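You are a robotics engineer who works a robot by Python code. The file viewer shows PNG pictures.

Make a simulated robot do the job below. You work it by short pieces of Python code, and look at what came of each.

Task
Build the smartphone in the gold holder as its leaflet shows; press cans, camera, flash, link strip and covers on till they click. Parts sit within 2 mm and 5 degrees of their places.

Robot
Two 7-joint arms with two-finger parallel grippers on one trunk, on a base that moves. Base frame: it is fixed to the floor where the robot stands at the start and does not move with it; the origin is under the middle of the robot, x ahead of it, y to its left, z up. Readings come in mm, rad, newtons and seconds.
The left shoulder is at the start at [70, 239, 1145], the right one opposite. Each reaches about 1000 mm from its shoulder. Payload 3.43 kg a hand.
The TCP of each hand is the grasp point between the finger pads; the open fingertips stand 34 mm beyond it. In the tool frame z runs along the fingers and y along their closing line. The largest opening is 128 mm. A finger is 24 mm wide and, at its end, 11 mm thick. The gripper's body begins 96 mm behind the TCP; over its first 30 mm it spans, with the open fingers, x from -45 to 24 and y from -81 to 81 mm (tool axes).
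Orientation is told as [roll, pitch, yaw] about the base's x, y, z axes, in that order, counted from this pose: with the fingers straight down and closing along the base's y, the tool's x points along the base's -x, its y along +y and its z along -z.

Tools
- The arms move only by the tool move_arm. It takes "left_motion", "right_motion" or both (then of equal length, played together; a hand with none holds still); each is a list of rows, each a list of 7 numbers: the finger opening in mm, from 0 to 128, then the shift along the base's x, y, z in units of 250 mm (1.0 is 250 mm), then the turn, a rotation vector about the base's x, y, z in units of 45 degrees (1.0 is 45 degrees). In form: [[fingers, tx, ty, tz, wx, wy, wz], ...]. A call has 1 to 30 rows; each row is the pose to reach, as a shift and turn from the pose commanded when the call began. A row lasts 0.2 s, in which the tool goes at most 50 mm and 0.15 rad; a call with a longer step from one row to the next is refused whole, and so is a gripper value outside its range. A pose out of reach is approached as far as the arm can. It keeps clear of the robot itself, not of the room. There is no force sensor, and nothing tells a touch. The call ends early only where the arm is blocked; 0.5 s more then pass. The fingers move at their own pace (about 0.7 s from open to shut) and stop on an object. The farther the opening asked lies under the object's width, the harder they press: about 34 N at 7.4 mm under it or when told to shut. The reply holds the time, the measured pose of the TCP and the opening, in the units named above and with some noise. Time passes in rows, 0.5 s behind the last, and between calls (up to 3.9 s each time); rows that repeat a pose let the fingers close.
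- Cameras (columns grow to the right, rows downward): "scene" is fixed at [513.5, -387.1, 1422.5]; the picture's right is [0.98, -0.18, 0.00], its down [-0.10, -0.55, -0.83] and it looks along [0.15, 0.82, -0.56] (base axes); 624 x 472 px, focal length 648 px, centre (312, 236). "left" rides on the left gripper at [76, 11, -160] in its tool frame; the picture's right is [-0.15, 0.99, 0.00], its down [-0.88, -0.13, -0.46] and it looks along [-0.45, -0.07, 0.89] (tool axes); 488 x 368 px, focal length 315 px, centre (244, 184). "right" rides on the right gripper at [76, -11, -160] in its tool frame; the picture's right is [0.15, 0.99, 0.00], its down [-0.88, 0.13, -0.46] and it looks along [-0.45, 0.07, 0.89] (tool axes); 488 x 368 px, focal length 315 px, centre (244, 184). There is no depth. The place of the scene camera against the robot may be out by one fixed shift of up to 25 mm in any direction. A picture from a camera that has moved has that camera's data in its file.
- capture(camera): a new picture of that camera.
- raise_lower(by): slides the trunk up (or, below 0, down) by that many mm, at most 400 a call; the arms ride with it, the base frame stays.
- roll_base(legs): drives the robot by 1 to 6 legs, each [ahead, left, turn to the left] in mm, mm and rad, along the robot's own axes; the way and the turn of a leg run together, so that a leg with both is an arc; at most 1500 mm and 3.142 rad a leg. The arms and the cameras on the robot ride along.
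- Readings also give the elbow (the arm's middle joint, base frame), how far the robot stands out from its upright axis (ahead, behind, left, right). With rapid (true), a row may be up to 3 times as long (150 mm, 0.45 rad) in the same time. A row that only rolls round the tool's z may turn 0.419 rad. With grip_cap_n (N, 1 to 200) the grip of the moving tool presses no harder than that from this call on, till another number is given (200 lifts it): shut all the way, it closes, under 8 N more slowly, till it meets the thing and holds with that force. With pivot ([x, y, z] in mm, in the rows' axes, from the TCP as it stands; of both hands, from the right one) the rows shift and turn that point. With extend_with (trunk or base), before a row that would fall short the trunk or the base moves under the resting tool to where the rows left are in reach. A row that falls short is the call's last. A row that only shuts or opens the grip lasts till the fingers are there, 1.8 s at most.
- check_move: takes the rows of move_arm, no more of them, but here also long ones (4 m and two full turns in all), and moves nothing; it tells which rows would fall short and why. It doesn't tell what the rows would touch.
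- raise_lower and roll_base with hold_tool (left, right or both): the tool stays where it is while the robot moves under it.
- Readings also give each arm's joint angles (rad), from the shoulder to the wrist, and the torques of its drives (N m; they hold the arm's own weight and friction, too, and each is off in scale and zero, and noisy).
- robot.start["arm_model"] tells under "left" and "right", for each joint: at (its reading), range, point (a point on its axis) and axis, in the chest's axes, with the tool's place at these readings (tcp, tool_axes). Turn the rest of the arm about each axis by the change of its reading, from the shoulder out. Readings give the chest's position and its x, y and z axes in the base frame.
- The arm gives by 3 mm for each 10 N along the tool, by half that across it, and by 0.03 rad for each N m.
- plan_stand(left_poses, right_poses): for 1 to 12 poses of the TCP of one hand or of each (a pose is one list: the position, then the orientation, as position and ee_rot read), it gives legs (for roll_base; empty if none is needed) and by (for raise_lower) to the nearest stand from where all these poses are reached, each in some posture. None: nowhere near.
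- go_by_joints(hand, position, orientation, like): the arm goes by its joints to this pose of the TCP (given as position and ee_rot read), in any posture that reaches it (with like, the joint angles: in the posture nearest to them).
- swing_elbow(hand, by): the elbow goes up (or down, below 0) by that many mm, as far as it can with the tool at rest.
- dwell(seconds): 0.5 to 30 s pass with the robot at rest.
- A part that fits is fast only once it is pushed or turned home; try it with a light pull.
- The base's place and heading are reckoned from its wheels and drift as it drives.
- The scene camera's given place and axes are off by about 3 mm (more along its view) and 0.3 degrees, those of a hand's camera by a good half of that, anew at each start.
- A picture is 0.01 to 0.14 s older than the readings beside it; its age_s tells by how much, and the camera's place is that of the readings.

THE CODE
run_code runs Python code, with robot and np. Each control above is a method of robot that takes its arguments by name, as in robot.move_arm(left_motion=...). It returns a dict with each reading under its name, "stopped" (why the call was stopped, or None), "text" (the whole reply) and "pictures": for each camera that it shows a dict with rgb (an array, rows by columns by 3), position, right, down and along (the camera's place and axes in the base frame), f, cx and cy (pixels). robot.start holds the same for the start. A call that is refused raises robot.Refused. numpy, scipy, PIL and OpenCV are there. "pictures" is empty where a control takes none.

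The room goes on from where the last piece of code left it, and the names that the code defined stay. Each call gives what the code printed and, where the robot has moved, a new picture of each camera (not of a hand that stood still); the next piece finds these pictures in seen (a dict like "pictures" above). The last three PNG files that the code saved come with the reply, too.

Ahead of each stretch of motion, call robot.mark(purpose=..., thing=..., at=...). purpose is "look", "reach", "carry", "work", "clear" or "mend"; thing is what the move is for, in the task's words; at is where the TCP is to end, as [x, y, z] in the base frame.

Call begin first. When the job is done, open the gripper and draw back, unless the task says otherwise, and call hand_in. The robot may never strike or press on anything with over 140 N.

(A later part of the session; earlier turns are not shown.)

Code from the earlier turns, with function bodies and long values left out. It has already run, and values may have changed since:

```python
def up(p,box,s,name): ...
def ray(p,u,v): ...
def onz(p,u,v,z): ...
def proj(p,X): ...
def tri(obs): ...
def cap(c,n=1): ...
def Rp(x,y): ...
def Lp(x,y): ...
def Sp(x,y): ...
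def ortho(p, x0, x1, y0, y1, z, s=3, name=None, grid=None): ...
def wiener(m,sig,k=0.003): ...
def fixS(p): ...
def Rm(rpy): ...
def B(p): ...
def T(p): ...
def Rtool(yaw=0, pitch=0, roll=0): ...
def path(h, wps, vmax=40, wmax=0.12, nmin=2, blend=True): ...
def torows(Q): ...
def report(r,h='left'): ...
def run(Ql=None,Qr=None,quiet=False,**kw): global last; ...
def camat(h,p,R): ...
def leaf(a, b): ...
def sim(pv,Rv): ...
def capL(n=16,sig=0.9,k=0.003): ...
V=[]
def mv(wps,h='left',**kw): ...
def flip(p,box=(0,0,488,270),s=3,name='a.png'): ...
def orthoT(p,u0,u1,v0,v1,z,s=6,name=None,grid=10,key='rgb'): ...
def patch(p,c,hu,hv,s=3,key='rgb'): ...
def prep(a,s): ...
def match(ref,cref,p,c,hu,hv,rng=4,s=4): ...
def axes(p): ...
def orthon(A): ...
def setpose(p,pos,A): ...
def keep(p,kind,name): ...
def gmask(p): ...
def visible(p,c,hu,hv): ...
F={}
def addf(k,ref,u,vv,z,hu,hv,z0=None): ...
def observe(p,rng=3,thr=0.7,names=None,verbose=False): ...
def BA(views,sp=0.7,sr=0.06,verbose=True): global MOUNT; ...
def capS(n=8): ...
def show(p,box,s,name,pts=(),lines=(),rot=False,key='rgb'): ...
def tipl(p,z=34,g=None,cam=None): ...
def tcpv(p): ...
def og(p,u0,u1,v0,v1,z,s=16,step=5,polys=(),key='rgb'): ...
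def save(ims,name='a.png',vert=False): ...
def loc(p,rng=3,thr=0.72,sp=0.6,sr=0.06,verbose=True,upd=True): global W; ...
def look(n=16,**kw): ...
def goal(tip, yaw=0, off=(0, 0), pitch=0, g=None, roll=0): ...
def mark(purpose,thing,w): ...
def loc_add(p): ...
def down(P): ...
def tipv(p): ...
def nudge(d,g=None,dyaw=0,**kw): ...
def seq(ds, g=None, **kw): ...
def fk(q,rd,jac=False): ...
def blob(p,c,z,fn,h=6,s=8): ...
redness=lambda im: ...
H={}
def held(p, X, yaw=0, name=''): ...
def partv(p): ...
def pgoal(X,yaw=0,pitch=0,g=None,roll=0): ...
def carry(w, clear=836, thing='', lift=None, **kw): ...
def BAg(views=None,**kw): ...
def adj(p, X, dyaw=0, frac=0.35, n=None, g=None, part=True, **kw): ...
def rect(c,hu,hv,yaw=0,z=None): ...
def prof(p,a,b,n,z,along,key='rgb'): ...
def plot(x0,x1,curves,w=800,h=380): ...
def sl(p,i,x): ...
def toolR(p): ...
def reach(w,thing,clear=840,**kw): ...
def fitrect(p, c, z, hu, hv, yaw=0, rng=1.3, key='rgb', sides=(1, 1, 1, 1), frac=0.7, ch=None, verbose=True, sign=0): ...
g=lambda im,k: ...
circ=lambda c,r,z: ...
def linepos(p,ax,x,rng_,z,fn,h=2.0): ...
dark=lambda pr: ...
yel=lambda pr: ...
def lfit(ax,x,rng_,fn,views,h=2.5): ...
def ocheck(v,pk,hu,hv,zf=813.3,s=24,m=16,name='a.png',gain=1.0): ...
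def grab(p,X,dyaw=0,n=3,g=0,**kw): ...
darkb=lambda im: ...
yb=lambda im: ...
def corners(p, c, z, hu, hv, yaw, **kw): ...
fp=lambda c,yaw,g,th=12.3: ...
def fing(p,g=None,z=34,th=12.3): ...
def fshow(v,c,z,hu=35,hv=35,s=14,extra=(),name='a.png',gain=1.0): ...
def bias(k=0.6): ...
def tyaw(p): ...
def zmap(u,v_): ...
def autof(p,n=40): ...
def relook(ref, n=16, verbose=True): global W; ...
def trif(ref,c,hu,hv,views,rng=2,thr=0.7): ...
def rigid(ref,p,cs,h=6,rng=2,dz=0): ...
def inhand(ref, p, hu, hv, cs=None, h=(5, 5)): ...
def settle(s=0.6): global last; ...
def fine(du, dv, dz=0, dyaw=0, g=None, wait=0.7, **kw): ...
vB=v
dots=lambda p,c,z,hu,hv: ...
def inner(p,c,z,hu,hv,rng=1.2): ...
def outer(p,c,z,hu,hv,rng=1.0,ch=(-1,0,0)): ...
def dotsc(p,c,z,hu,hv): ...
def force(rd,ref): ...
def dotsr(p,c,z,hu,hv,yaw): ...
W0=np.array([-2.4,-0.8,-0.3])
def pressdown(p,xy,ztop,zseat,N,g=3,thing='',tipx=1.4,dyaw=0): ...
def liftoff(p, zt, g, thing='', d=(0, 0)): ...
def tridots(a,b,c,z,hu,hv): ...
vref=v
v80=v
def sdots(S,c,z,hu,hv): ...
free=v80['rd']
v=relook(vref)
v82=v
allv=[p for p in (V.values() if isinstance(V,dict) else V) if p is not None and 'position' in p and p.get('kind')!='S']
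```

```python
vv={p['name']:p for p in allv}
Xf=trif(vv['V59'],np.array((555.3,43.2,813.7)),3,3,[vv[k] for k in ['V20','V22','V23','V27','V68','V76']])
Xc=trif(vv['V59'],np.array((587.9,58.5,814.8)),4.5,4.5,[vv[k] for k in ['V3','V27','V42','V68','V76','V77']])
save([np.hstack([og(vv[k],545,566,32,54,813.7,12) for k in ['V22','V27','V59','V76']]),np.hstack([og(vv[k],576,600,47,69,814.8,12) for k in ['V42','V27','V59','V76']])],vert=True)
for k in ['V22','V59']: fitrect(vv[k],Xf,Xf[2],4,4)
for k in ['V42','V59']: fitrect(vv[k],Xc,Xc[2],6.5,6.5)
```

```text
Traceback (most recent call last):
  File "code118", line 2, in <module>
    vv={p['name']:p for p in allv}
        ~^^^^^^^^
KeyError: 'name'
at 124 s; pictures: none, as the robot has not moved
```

```python
vv={p['name']:p for p in allv if 'name' in p}
Xf=trif(vv['V59'],np.array((555.3,43.2,813.7)),3,3,[vv[k] for k in ['V20','V22','V23','V27','V68','V76']])
Xc=trif(vv['V59'],np.array((587.9,58.5,814.8)),4.5,4.5,[vv[k] for k in ['V3','V27','V42','V68','V76','V77']])
save([np.hstack([og(vv[k],545,566,32,54,813.7,12) for k in ['V22','V27','V59','V76']]),np.hstack([og(vv[k],576,600,47,69,814.8,12) for k in ['V42','V27','V59','V76']])],vert=True)
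for k in ['V22','V59']: fitrect(vv[k],Xf,Xf[2],4,4)
for k in ['V42','V59']: fitrect(vv[k],Xc,Xc[2],6.5,6.5)
```

```text
[555.3  43.2 813.7] -> [555.31  43.01 813.48] [0.07, 0.27, 0.08, 0.21, 0.06, 0.04, 0.0] ['V20', 'V22', 'V23', 'V27', 'V68', 'V76']
[587.9  58.5 814.8] -> [587.95  58.44 814.7 ] [0.03, 0.04, 0.01, 0.04, 0.05, 0.02, 0.02] ['V3', 'V27', 'V42', 'V68', 'V76', 'V77']
   V22 edges [3.95 4.63 4.83 3.82] centre [554.97  43.52] size 8.573179 8.651703
   V59 edges [3.84 4.51 4.82 3.83] centre [554.98  43.51] size 8.358491 8.654205
   V42 edges [6.2  7.42 5.76 6.84] centre [587.34  57.9 ] size 13.613417 12.603835
   V59 edges [5.68 7.62 6.   6.6 ] centre [586.97  58.15] size 13.298121 12.604099
at 124 s; pictures: a.png
```

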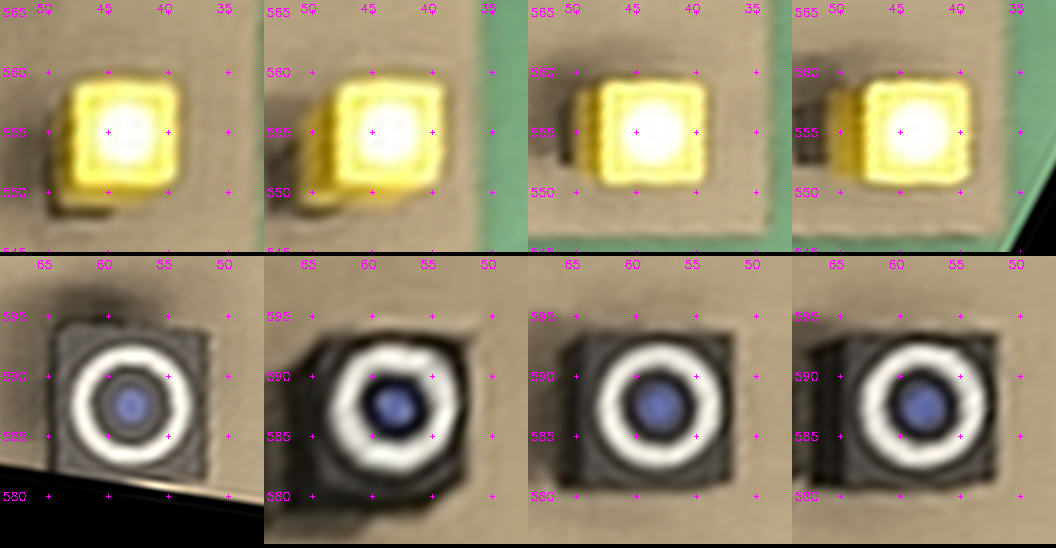

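```python
def whiteb(im): return np.clip(im[...,2].astype(float)-170,0,None)
def blueb(im): return np.clip(im[...,2].astype(float)-im[...,0].astype(float)-10,0,None)
def trib(c,z,fn,h,names):
    o=[]
    for k in names:
        p=vv[k] if isinstance(k,str) else k
        b=blob(p,c,z,fn,h);o.append((p,*proj(p,B(b))))
    X,e=tri(o);print(T(X),e);return T(X)
Xf=trib((555,43.3),813.5,whiteb,3.6,['V20','V22','V23','V27','V59','V68','V76'])
Xc=trib((587.5,58),814.7,blueb,3.0,['V3','V27','V42','V59','V68','V76','V77'])
a=[(prof(vv[k],(587.5,48),(587.5,70),221,813.8,[(d,0) for d in (-5.2,-4.8,4.8,5.2)]).mean(1),k) for k in ('V42','V59','V76')]
b=[(prof(vv[k],(577,58),(599,58),221,813.8,[(0,d) for d in (-5.2,-4.8,4.8,5.2)]).mean(1),k) for k in ('V42','V59','V27')]
save([plot(48,70,a,1000),plot(577,599,b,1000)],'b.png',True)
```

```text
[555.03  43.58 813.69] [0.27, 0.09, 0.2, 0.05, 0.05, 0.03, 0.01]
[587.48  57.96 814.68] [0.03, 0.02, 0.06, 0.01, 0.04, 0.03, 0.04]
at 124 s; pictures: b.png
```

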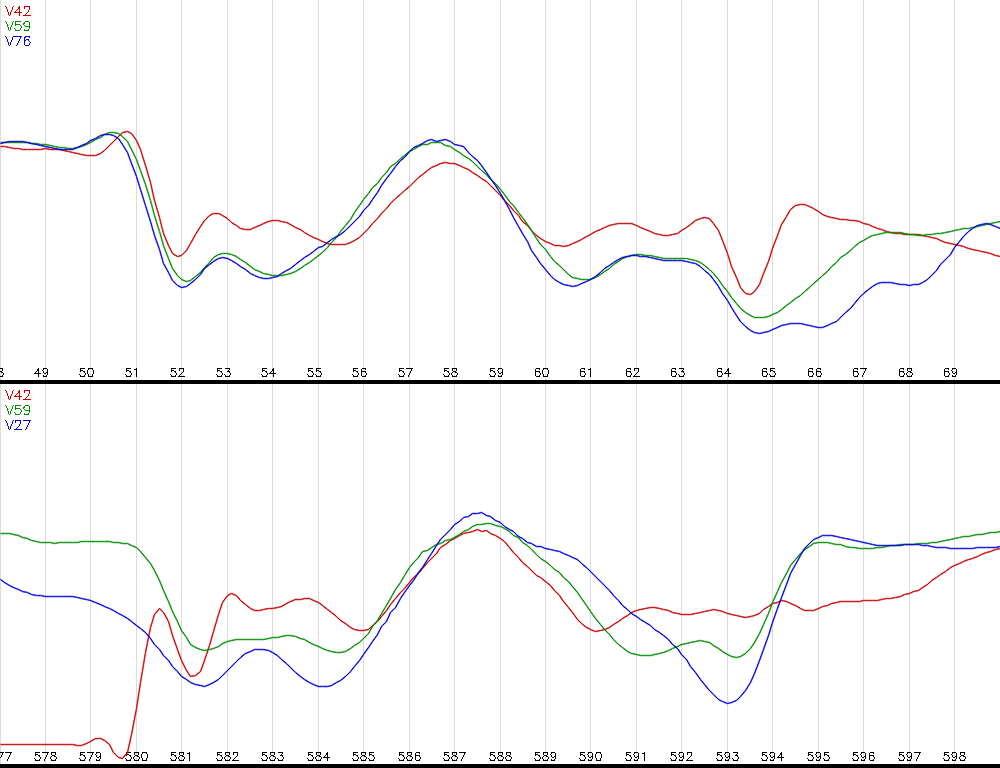

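```python
W=W0.copy()+[-0.3,-0.6,0.3]
w=goal([555.03,43.45,819.5],0,g=14)
reach(w,'flash',840);settle(0.6)
v=look();v83=v;vpre=v
print(blob(v,(555,43.5),813.5,whiteb,3.6))
fitrect(v,(555,43.4),813.5,4,4)
fshow(v,(555,43.4),813.5,20,26,16)
```

```text
V83 tip [554.83  43.93 818.33] W [-2.75 -0.89 -1.17] dcam [-1.73  1.04 -0.06] [0.05 0.07 0.02] tcpread-vis [2.02 1.39 0.77] rot [-0.05  0.24 -0.11] gap 13.6
    sim1:0.09 sim2:0.07 pink:0.04 matNL:0.11 ped_ear:0.15
code24:3: RuntimeWarning: invalid value encountered in divide
  im,_=patch(p,(c[0],c[1],z),h,h,s);w_=fn(im);w_=np.clip((w_-0.3*w_.max())/(0.4*w_.max()),0,1)
[  nan   nan 813.5]
   V83 edges [4.34 5.15 4.74 4.22] centre [554.6   43.66] size 9.49288215637207 8.953139305114746
at 128 s; pictures: scene, left, a.png
```

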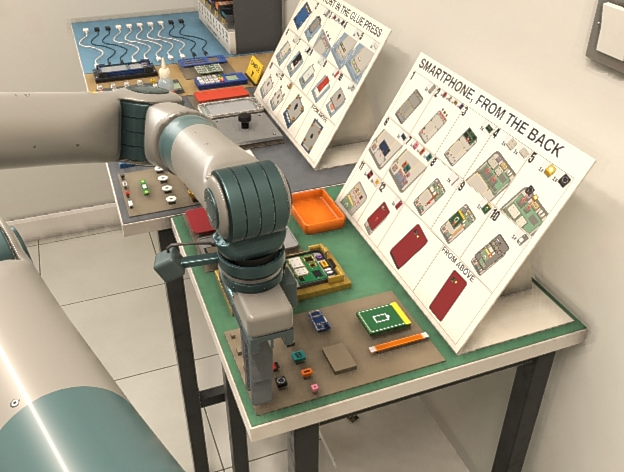

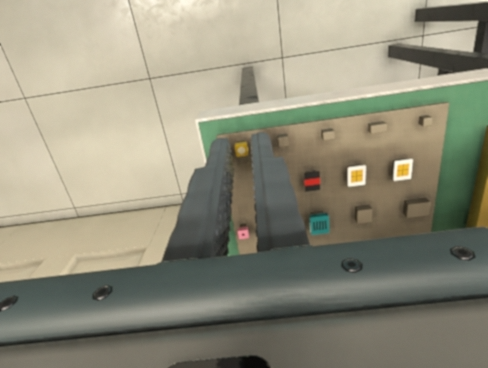

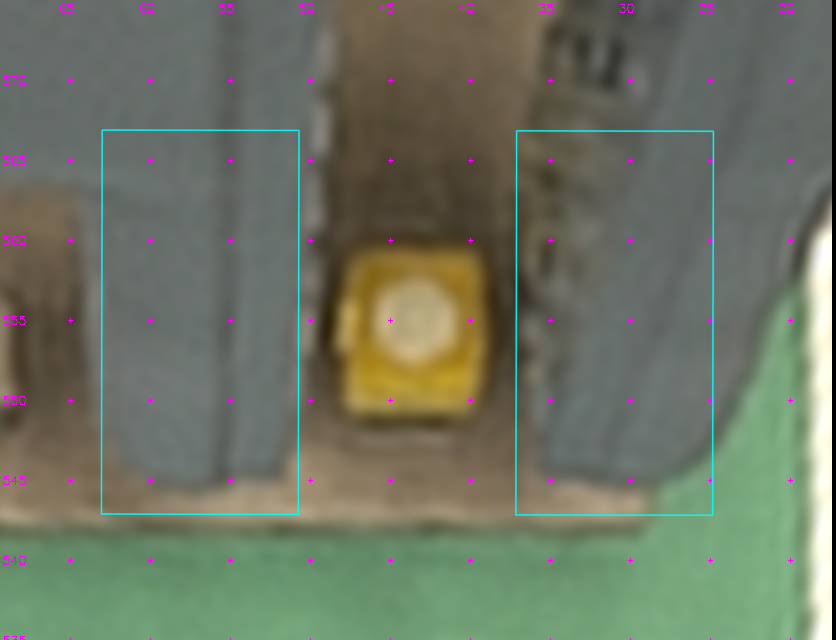

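```python
def whiteb(im):
    b=im[...,2].astype(float);return np.clip(b-np.median(b[:6].ravel())-20,0,None)
print(blob(v,(555,43.5),813.5,whiteb,3.4))
X=np.array([555.0,43.45,813.1])+bias(0.6)
robot.mark(purpose='reach',thing='flash',at=B(X+[0,0,34]).tolist())
r=grab(v,X,0,3,grip_cap_n=14);settle(0.6)
v=look();v84=v
c=blob(v,(555,43.5),813.5,whiteb,3.4);print(c)
fshow(v,(555,43.4),813.5,20,26,16)
```

```text
[554.93  43.47 813.5 ]
V84 tip [555.01  43.49 813.22] W [-2.48 -0.78 -0.53] dcam [-1.09  0.04 -0.47] [-0.01  0.05  0.02] tcpread-vis [2.35 1.   0.58] rot [-0.08  0.32 -0.1 ] gap 6.9
    sim1:0.00 sim2:0.07 matNL:0.04 ped_ear:0.03
[555.74  45.75 813.5 ]
at 130 s; pictures: scene, left, a.png
```

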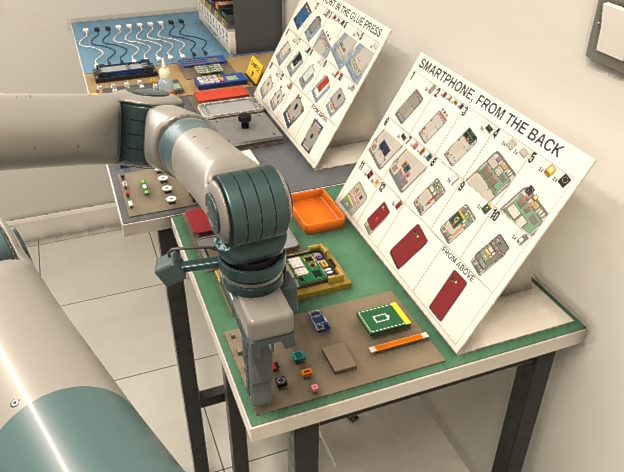

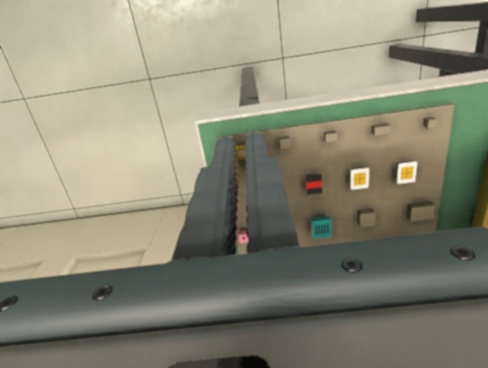

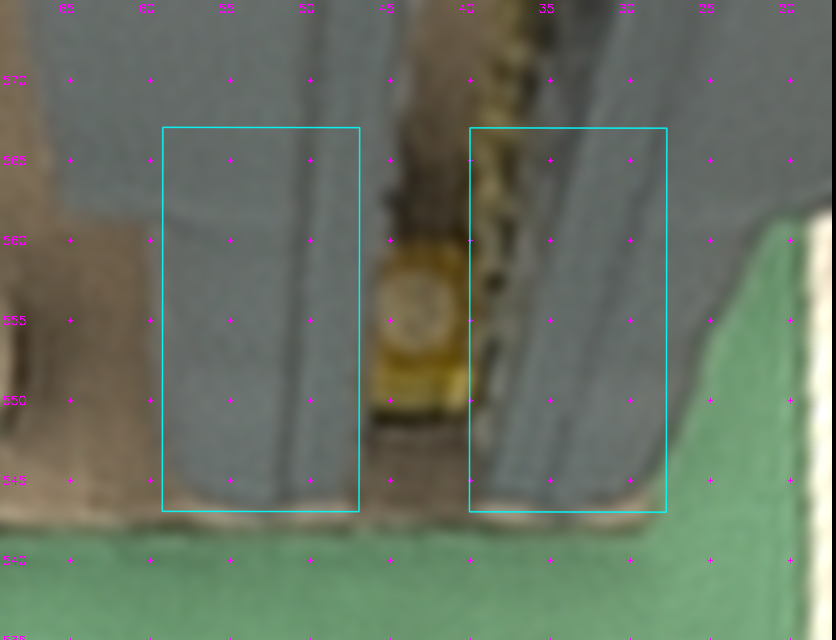

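```python
v84r=relook(v83)
a=[]
for p in (v83,v84r):
    pr=prof(p,(545,43.5),(565,43.5),201,813.5,[(0,d) for d in (-0.6,-0.3,0,0.3,0.6)])
    a+=[(pr[:,0],p['name']+' R'),(pr[:,2],p['name']+' B')]
save([plot(545,565,a,1100,500)],'b.png')
save([np.clip(og(p,545,565,35,52,813.5,30)*g_,0,255).astype(np.uint8) for p,g_ in ((v83,1),(v84r,1.7))])
```

```text
V85 tip [554.96  43.47 813.4 ] W [-2.56 -0.78 -0.35] n 18 med err 0.10 gap 6.9 torq [24.27, 1.26, 10.42, 2.73, -0.07, -0.11, -0.06]
at 130 s; pictures: b.png, a.png
```

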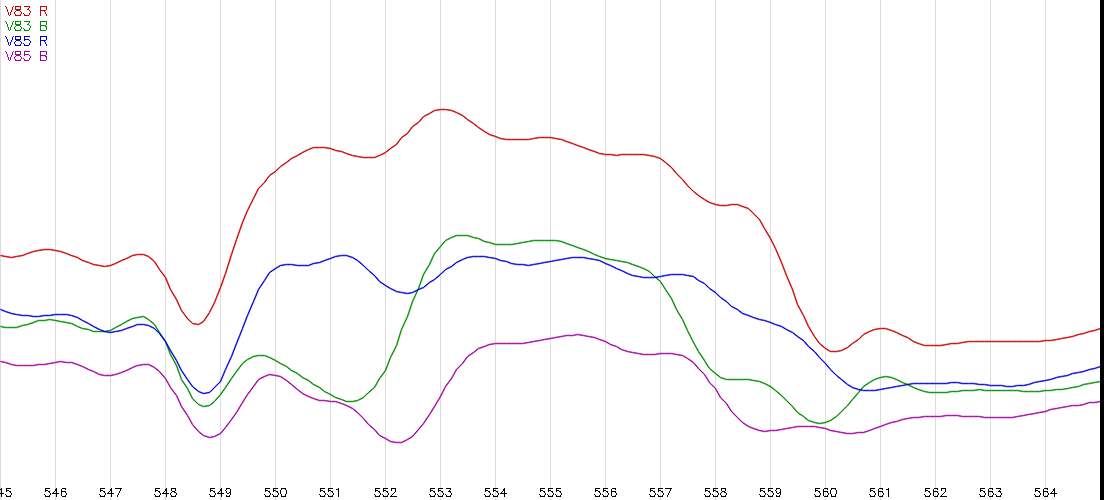

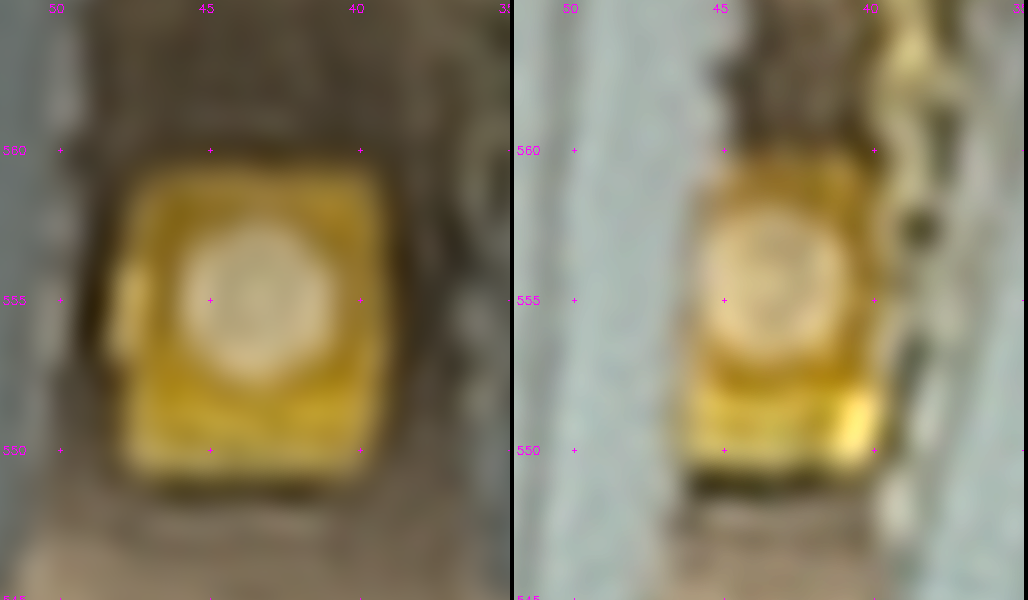

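```python
v=v84r
held(v,[555.12,43.45,813.85],0,'flash');H['size']=(4,4)
W=W0.copy()+[0,0.3,0]
tg=np.array([710.4,266.72])
w=pgoal([tg[0],tg[1],826.5],0)
mark('carry','flash',w)
run(carry(w,840),quiet=True);settle(0.6)
v=look();vref=v;v86=v
ocheck(v,tg,4,4,816.6,s=20,m=16,gain=1.3)
```

```text
in hand at [-0.16 -0.02 33.55]
V86 tip [710.66 266.2  825.21] W [-2.05 -1.02 -1.14] dcam [-0.44  0.72 -0.04] [ 0.04  0.01 -0.01] tcpread-vis [2.4  0.21 0.09] rot [-0.05 -0.11 -0.19] gap 6.9
    pk_bat2:0.50 pk_bat4:0.14 sdpk:0.09 simpk:0.14 flhole:0.17 simpk2:0.27 simpk1:0.05 sdpk1:0.10 camhole:0.03 bat_icon:0.05 bat_c:0.03 sub_mid:0.10 b_conn:0.18
part [710.81 266.17 825.66] ang [ 0.06 -0.4  -0.11] err [ 0.41 -0.55] torq [24.42, 3.73, 10.83, 2.42, -0.09, -0.12, -0.06]
at 134 s; pictures: scene, left, a.png
```

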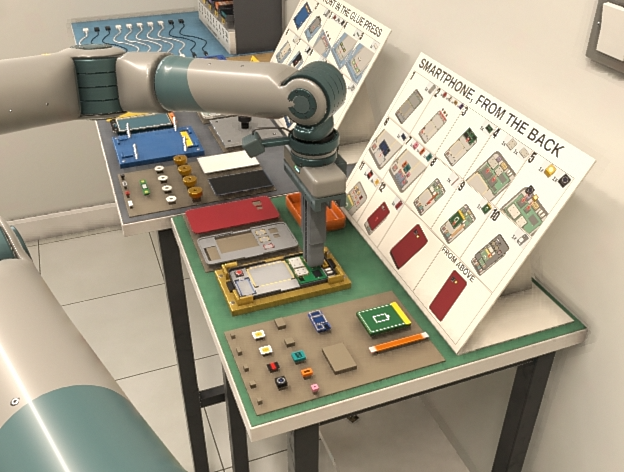

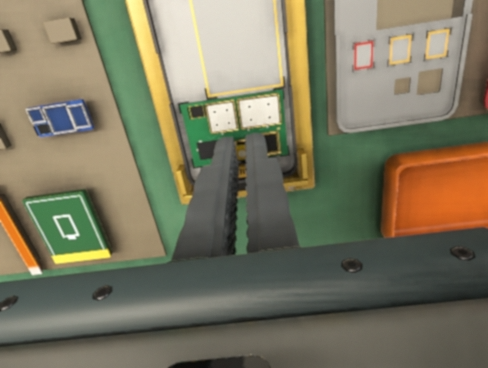

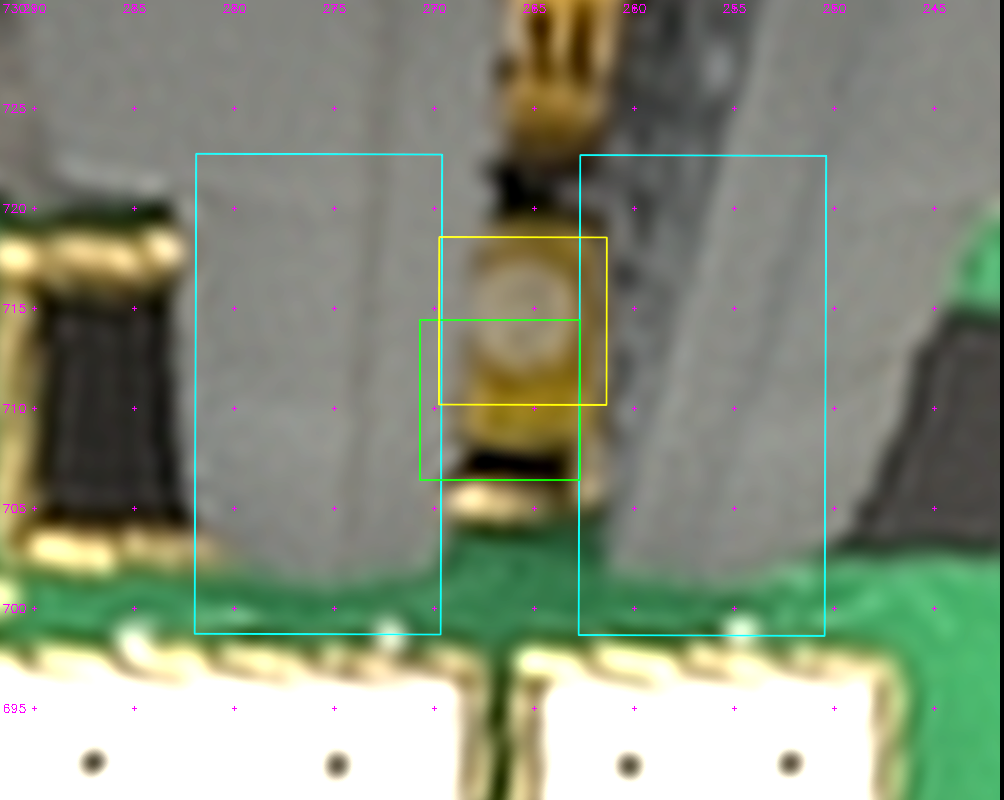

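```python
for cc,hu,hv in [((710.4,286,816.5),7,4),((700.5,290,815.4),2,3),((681.8,239.75,816),5,5)]:
    q=match(vB,np.array(cc),v,np.array(cc),hu,hv,2); print(cc,q and (round(q[1],2),q[2]))
dotsr(v,(687.8,281),817.4,4.25,6,0);dotsr(v,(687.8,256.4),817.4,4.25,4,0)
X=np.r_[tg,822.1]+bias(0.5)
adj(v,X,0);settle(0.6)
v=relook(vref);v87=v
ocheck(v,tg,4,4,816.6,s=20,m=16,gain=1.3)
```

```text
(710.4, 286, 816.5) (0.82, array([-0.27,  0.5 ,  0.  ]))
(700.5, 290, 815.4) (0.88, array([-0.55,  0.25,  0.  ]))
(681.8, 239.75, 816) (0.86, array([0.03, 0.16, 0.  ]))
V86 centre [687.77 281.1 ] yaw -0.87 scale 1.012
V86 centre [687.72 256.44] yaw -0.19 scale 1.007
V87 tip [710.29 266.35 821.14] W [-2.19 -1.3  -1.23] n 39 med err 0.12 gap 6.9 torq [24.14, 3.48, 10.91, 2.4, -0.11, -0.12, -0.06]
part [710.44 266.33 821.59] ang [ 0.06 -0.4  -0.11] err [ 0.04 -0.39] torq [24.14, 3.48, 10.91, 2.4, -0.11, -0.12, -0.06]
at 135 s; pictures: scene, left, a.png
```

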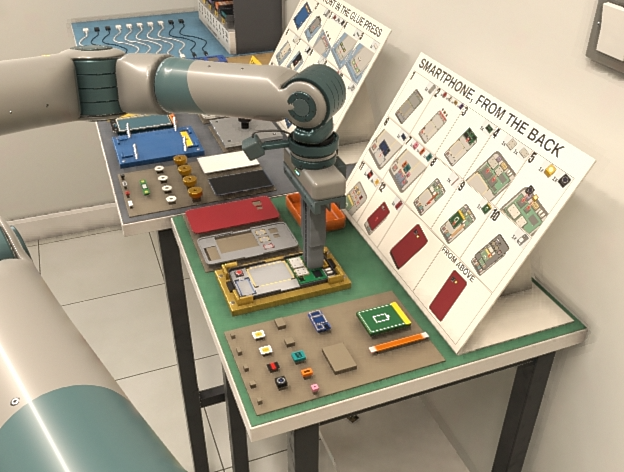

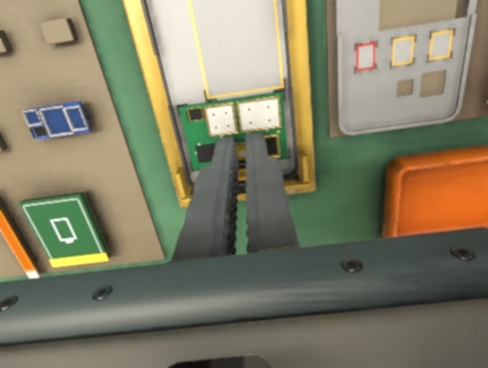

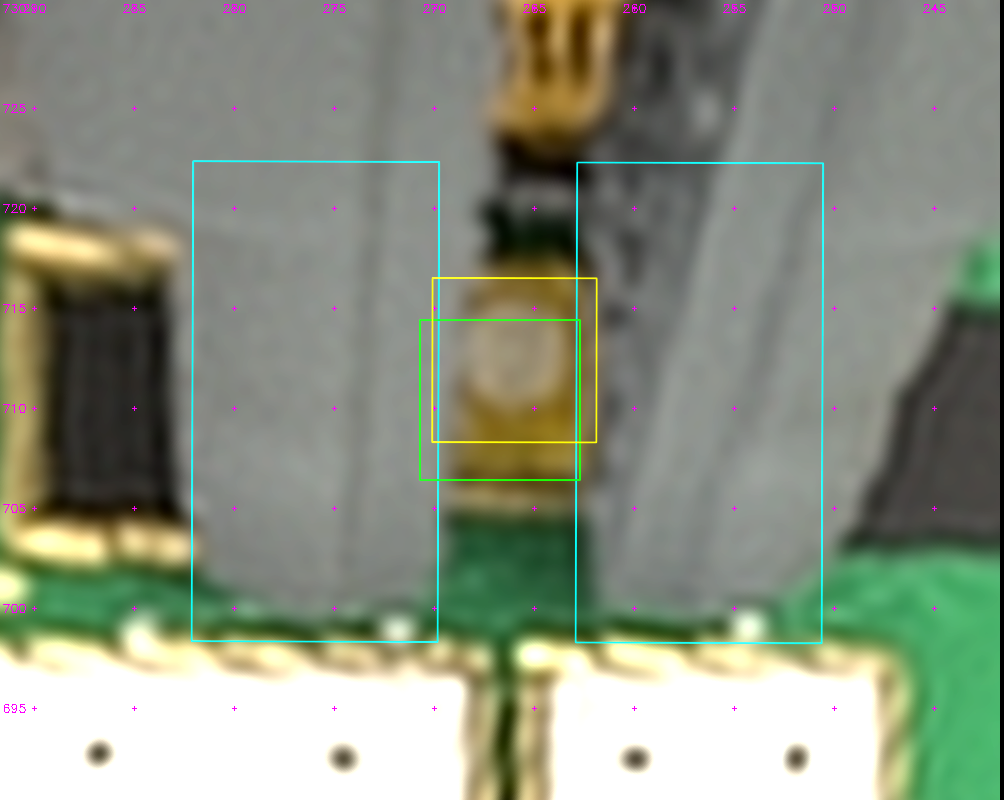

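```python
free=v87['rd']
X=np.array([710.35,266.85,820.3])+bias(0.5)
adj(v,X,0,n=3);settle(0.6)
v=relook(vref);v88=v
print(force(v['rd'],free))
ocheck(v,tg,4,4,816.6,s=20,m=16,gain=1.3)
```

```text
V88 tip [710.   266.45 820.52] W [-2.49 -1.46 -0.09] n 40 med err 0.12 gap 6.9 torq [23.7, 3.81, 10.66, 2.21, -0.12, -0.17, -0.05]
[ 0.08 -0.27  0.65]
part [710.16 266.43 820.98] ang [ 0.05 -0.41 -0.11] err [-0.24 -0.29] torq [23.7, 3.81, 10.66, 2.21, -0.12, -0.17, -0.05]
at 137 s; pictures: scene, a.png
```

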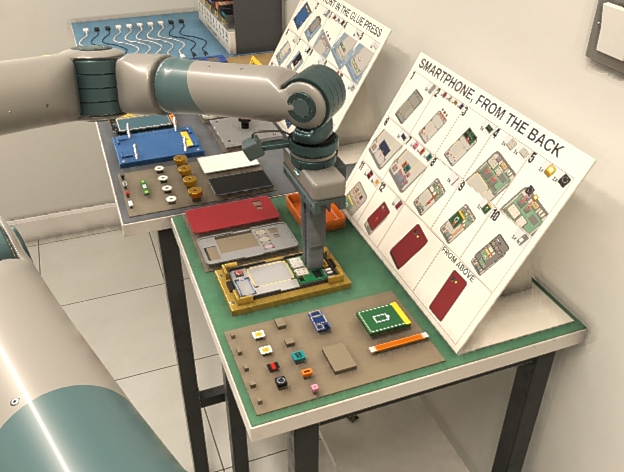

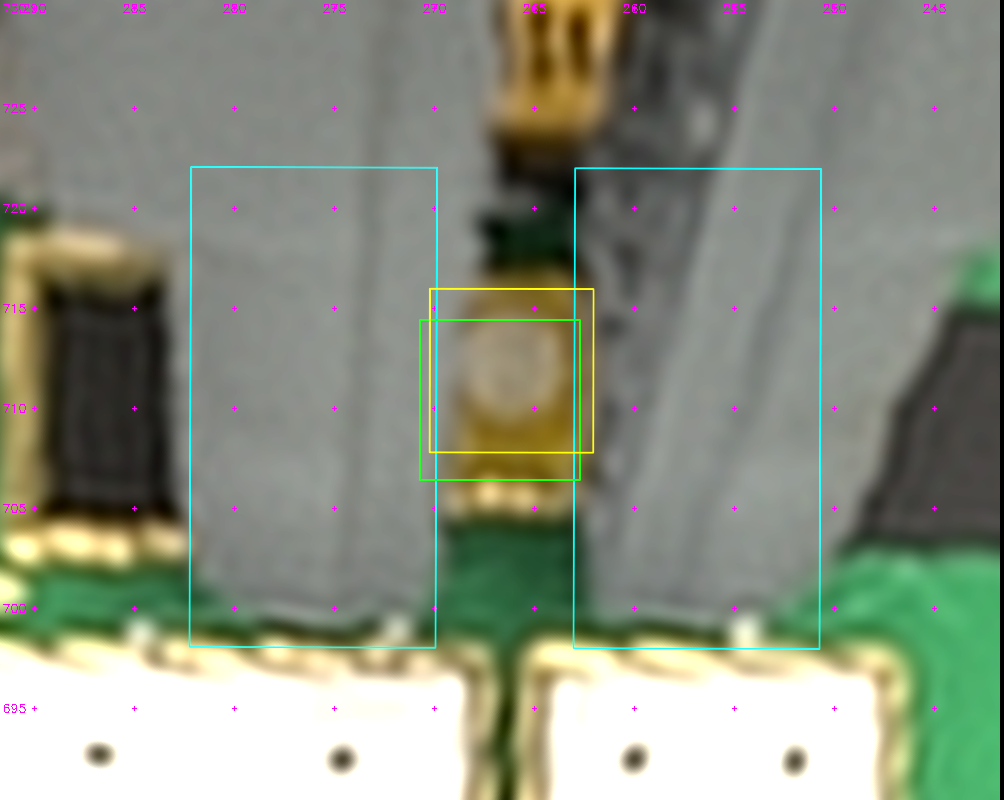

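```python
seq([[0,0,0,13]],grip_cap_n=200);settle(0.5)
v=relook(vref);v89=v
print(blob(v,(710.4,266.7),820.8,whiteb,3.4))
ocheck(v,tg,4,4,820.8,s=20,m=16,gain=1.3)
```

```text
V89 tip [709.81 266.62 820.01] W [-2.62 -1.26 -0.6 ] n 40 med err 0.13 gap 13.1 torq [24.45, 3.22, 10.9, 2.31, -0.11, -0.1, -0.06]
[710.63 266.59 820.8 ]
part [709.97 266.6  820.47] ang [-0.01 -0.3  -0.11] err [-0.43 -0.12] torq [24.45, 3.22, 10.9, 2.31, -0.11, -0.1, -0.06]
at 138 s; pictures: scene, left, a.png
```

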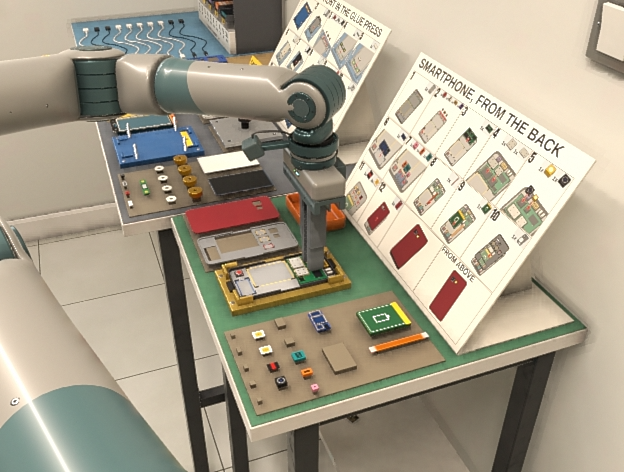

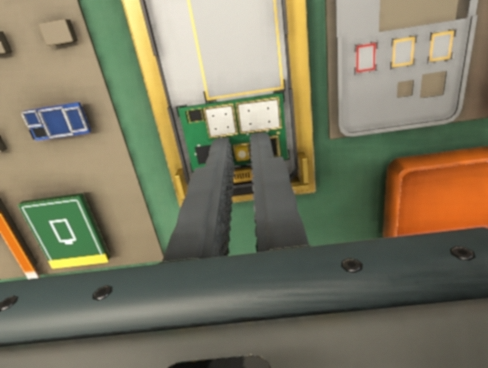

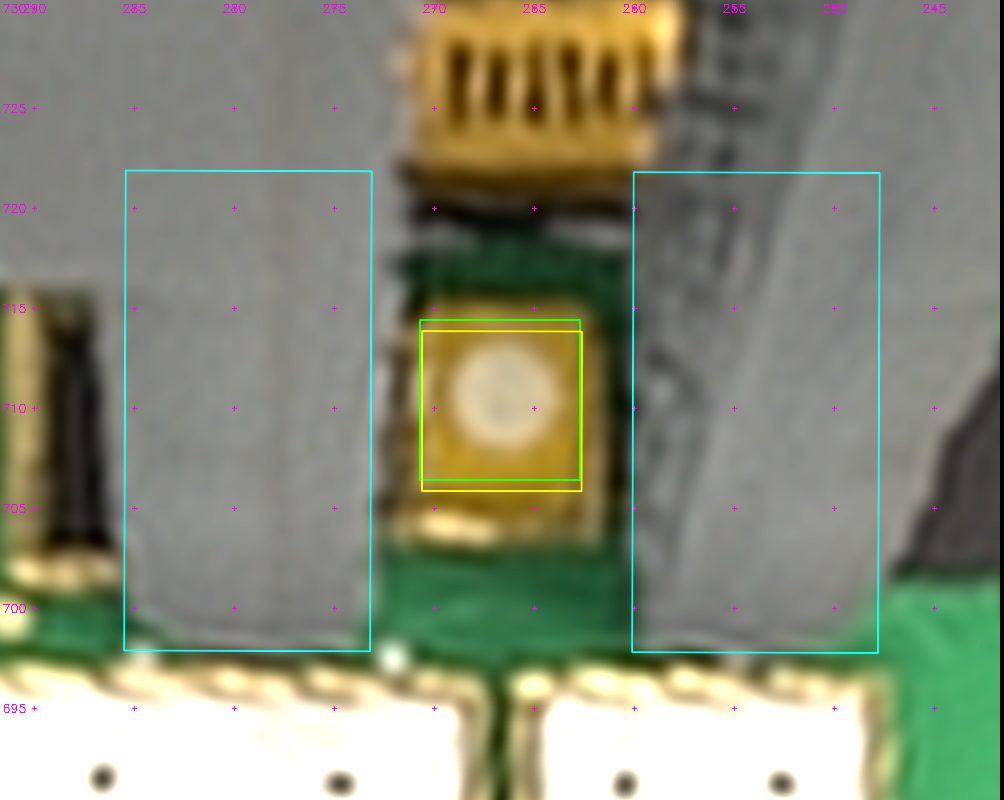

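```python
free=v89['rd'];H.clear()
pressdown(v89,(710.4,266.7),821.3,819.3,14,g=1,thing='flash')
v=relook(vref);v90=v
print(force(v['rd'],free))
fshow(v,(708,267),817.5,22,30,14)
```

```text
V90 tip [710.39 267.42 821.16] W [-2.72 -0.51  6.69] n 40 med err 0.16 gap 0.0 torq [16.87, 1.39, 5.66, 1.21, -0.04, 0.38, -0.06]
[-1.29  1.37 14.6 ]
at 141 s; pictures: scene, left, a.png
```

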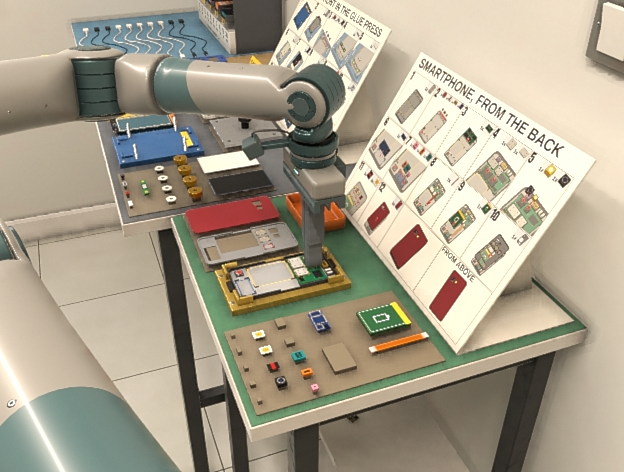

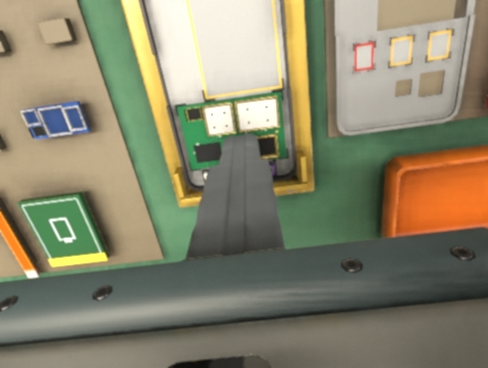

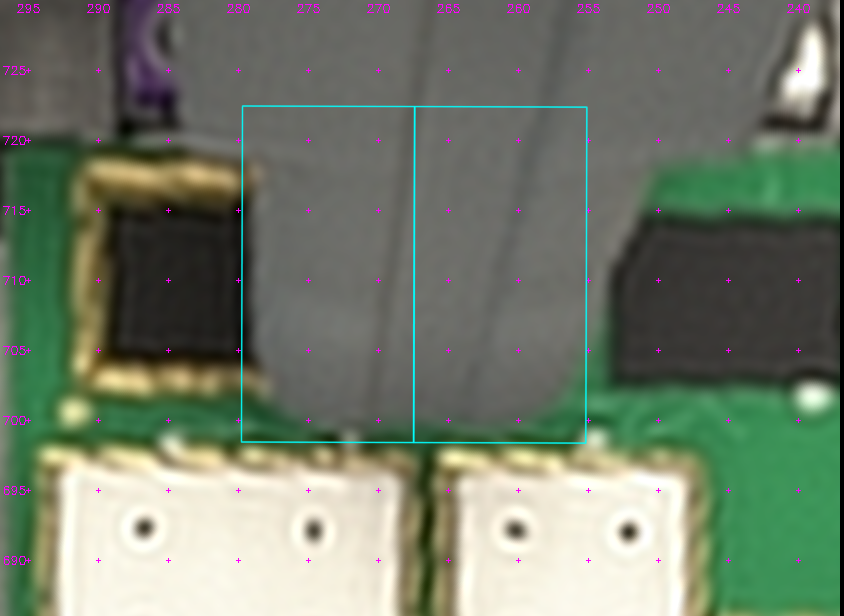

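```python
liftoff(v,827,19,'flash')
v=relook(vref);v91=v
for z in (820.8,819.9): print(blob(v,(710.4,266.7),z,whiteb,3.4))
save([np.clip(og(p,698,724,254,280,819.9,22)*1.3,0,255).astype(np.uint8) for p in (v89,v91)])
```

```text
V91 tip [711.   267.52 827.28] W [-1.95 -0.41 -0.02] n 40 med err 0.12 gap 18.7 torq [24.23, 3.88, 10.89, 2.41, -0.14, -0.13, -0.08]
[710.33 266.62 820.8 ]
[710.66 266.56 819.9 ]
at 143 s; pictures: scene, left, a.png
```

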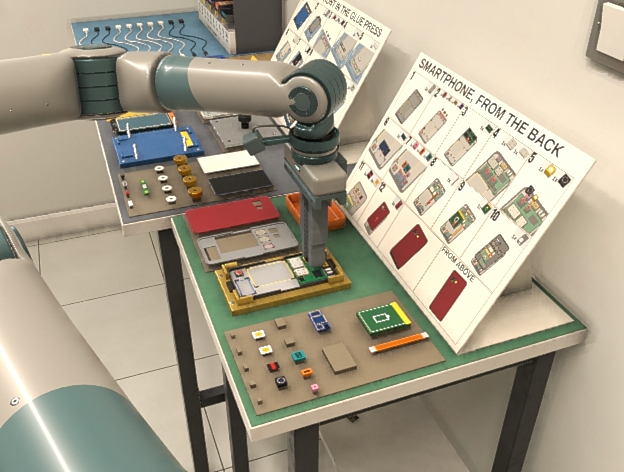

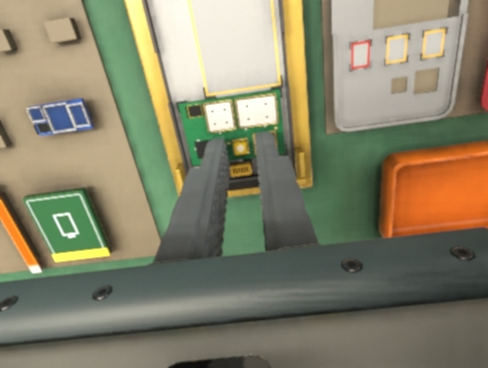

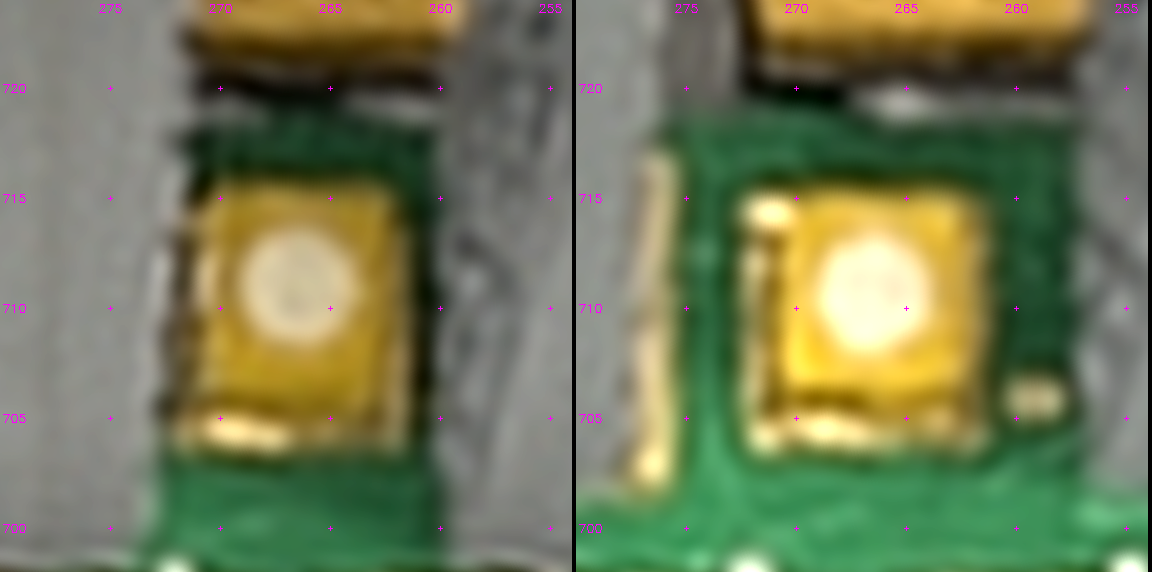

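```python
W=np.array([-2.6,-0.9,-0.6])
w=goal([587.48,57.96,820.3],0,g=19)
reach(w,'camera',840);settle(0.6)
v=look();v92=v;vpre=v
print(blob(v,(587.5,58),814.68,blueb,3.0))
fshow(v,(587.5,58),814.6,20,28,16)
```

```text
V92 tip [586.48  57.54 820.3 ] W [-3.54 -1.26 -0.6 ] dcam [-1.54  1.46  0.1 ] [0.04 0.06 0.06] tcpread-vis [ 1.96 -0.29  1.8 ] rot [-0.1   0.09 -0.2 ] gap 18.7
    sim1:0.04 sim2:0.03 cam:0.07 matNL:0.12 matNR:0.06 ped_ear:0.11
[587.5   57.98 814.68]
at 146 s; pictures: scene, left, a.png
```

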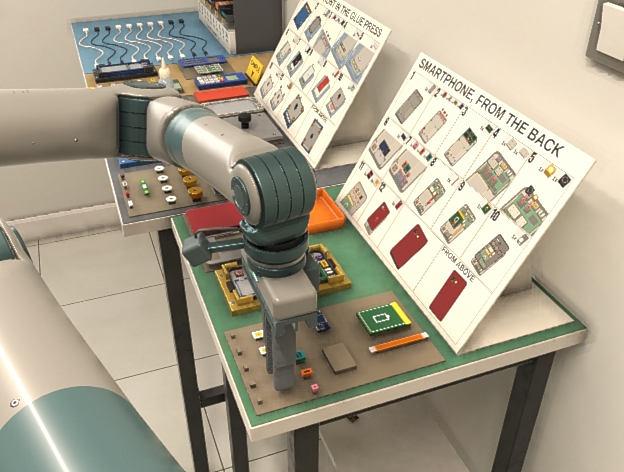

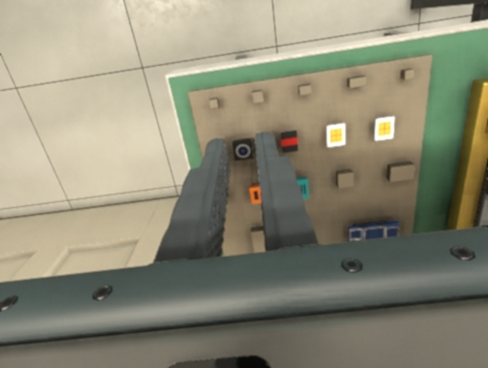

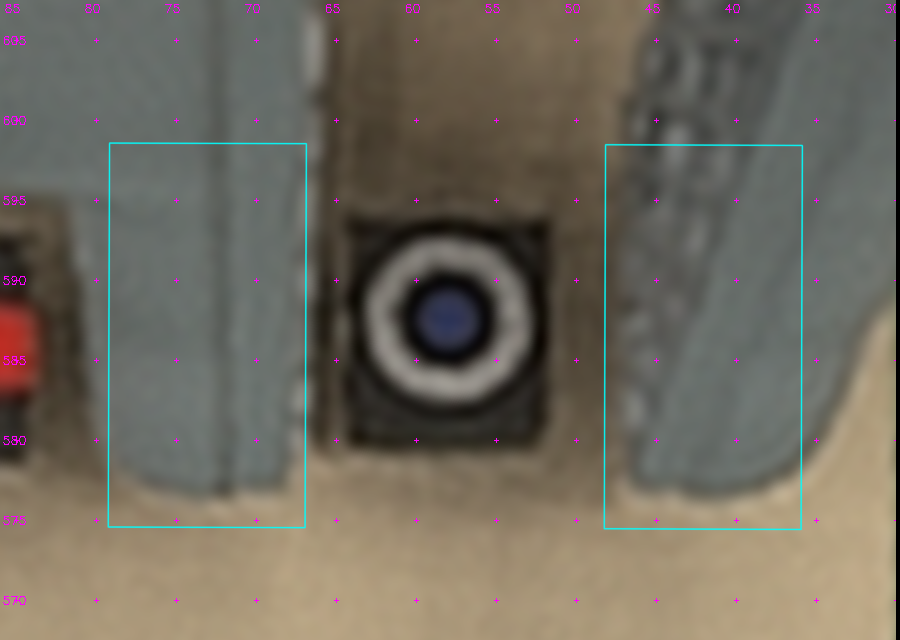

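```python
X=np.array([587.5,57.97,814.45])+bias(0.5)
robot.mark(purpose='reach',thing='camera',at=B(X+[0,0,34]).tolist())
r=grab(v,X,0,3,grip_cap_n=12);settle(0.6)
F['cam']['alive']=False
v=relook(v92);v93=v
c=blob(v,(587.5,58),814.68,blueb,3.0);print(c)
save([np.clip(og(p,575,600,45,71,814.6,22)*1.5,0,255).astype(np.uint8) for p in (v92,v93)])
```

```text
V93 tip [587.73  57.2  814.74] W [-2.61 -1.77 -0.16] n 21 med err 0.09 gap 12.2 torq [24.98, 0.86, 10.59, 2.81, -0.12, -0.1, -0.06]
[588.47  57.25 814.68]
at 149 s; pictures: scene, left, a.png
```

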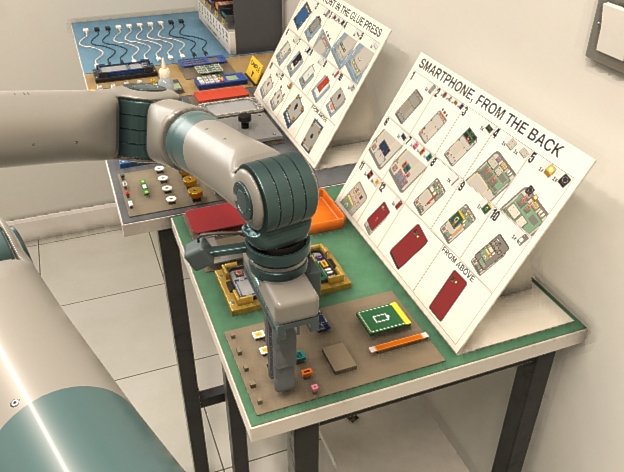

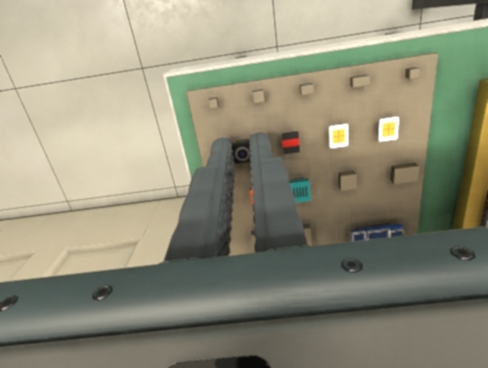

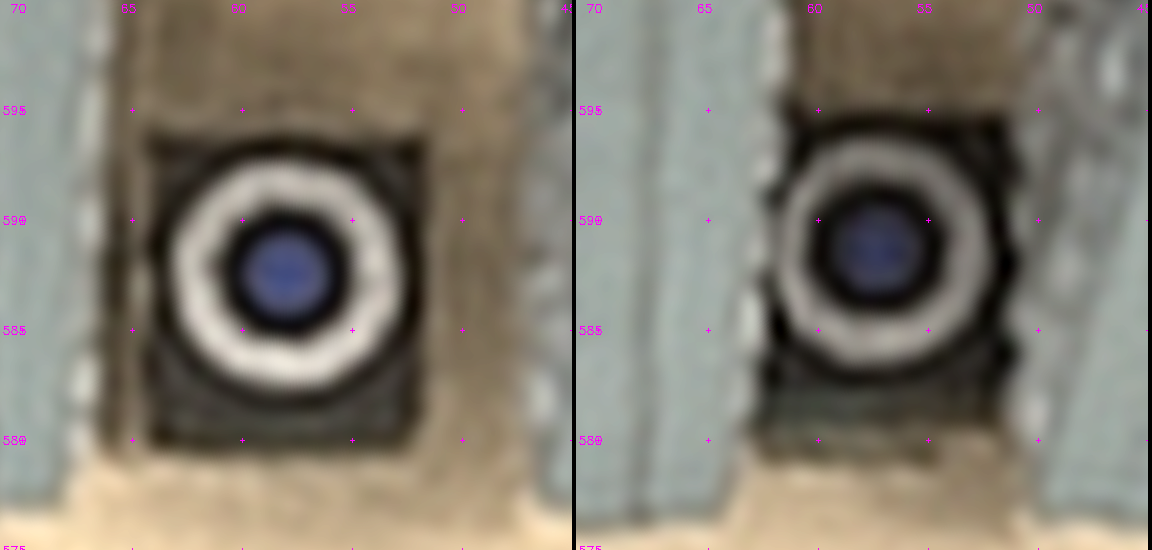

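```python
held(v,[c[0],c[1],814.68],0,'cam');H['size']=(6.5,6.5)
a=[(prof(p,(700,284),(721,284),211,816.8,[(0,d) for d in np.linspace(-3,3,7)]).mean(1),p['name']) for p in (vB,v80,v82)]
b=[(prof(p,(710.4,258),(710.4,296),381,816.8,[(d,0) for d in np.linspace(-3,3,7)]).mean(1),p['name']) for p in (vB,v80,v82,v90)]
save([plot(700,721,a,1100),plot(258,296,b,1100)],'b.png',True)
for p in (vB,v80,v82,v90): print(T(p['position']))
```

```text
in hand at [-0.74  0.06 34.06]
[ 623.49  276.47 1012.7 ]
[ 614.18  294.98 1013.95]
[ 614.17  293.78 1020.14]
[ 634.96  280.64 1014.91]
at 149 s; pictures: b.png
```

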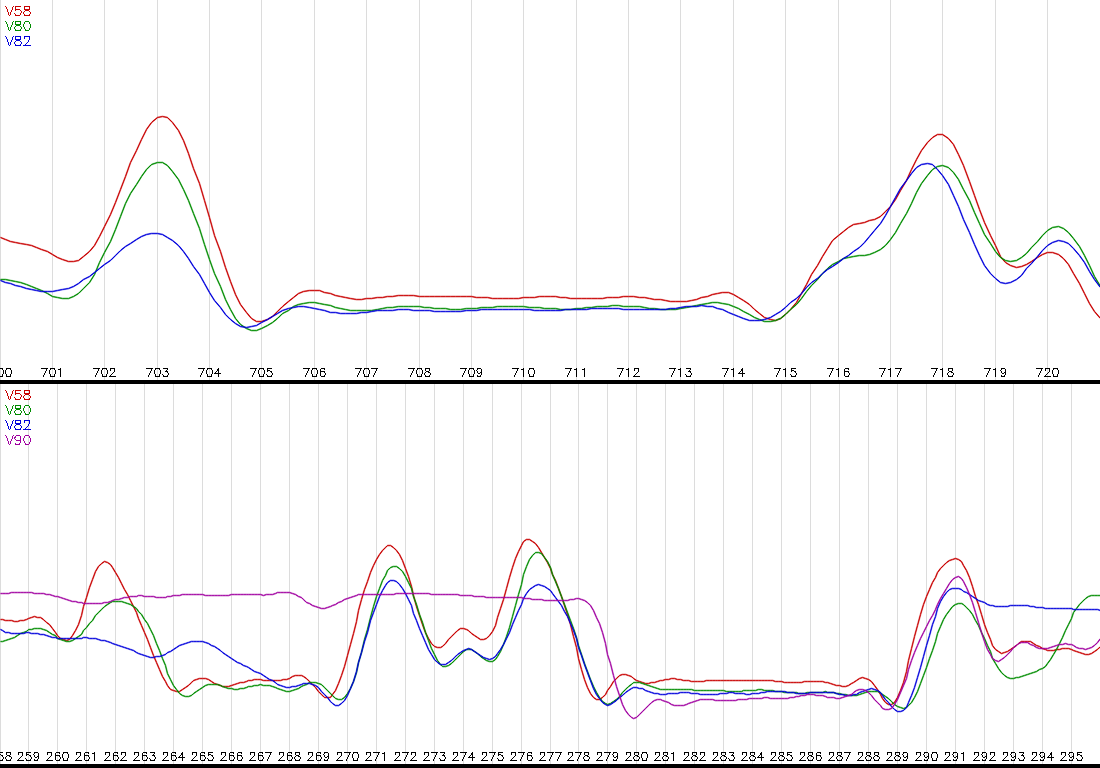

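```python
W=np.array([-2.35,-0.8,-0.4])
tg=np.array([710.42,283.8])
w=pgoal([tg[0],tg[1],827.0],0)
mark('carry','camera',w)
run(carry(w,840),quiet=True);settle(0.6)
v=look();vref=v;v94=v
X,e=partv(v);print(blob(v,X,X[2],blueb,3.0))
dotsr(v,(687.8,281),817.4,4.25,6,0);dotsr(v,(687.8,256.4),817.4,4.25,4,0)
ocheck(v,tg,6.4,6.4,816.8,s=18,m=16,gain=1.3)
```

```text
V94 tip [710.39 283.96 827.34] W [-1.68 -0.51 -0.12] dcam [-1.07  2.25 -0.28] [0.07 0.03 0.05] tcpread-vis [ 2.57 -1.52 -0.64] rot [-0.11 -0.07 -0.21] gap 12.2
    pk_bat2:0.58 pk_bat4:0.23 sdpk:0.08 simpk:0.06 flhole:0.10 simpk2:0.24 simpk1:0.12 sdpk1:0.09 camhole:0.04 bat_icon:0.12 bat_c:0.11 sub_mid:0.07 b_conn:0.23
[711.22 284.08 827.28]
V94 centre [688.14 280.73] yaw -1.19 scale 1.007
V94 centre [687.95 256.12] yaw -0.42 scale 1.006
part [711.13 284.02 827.28] ang [ 0.05 -0.38  0.  ] err [0.71 0.22] torq [23.57, 3.47, 11.01, 2.26, -0.09, -0.14, -0.03]
at 153 s; pictures: scene, left, a.png
```

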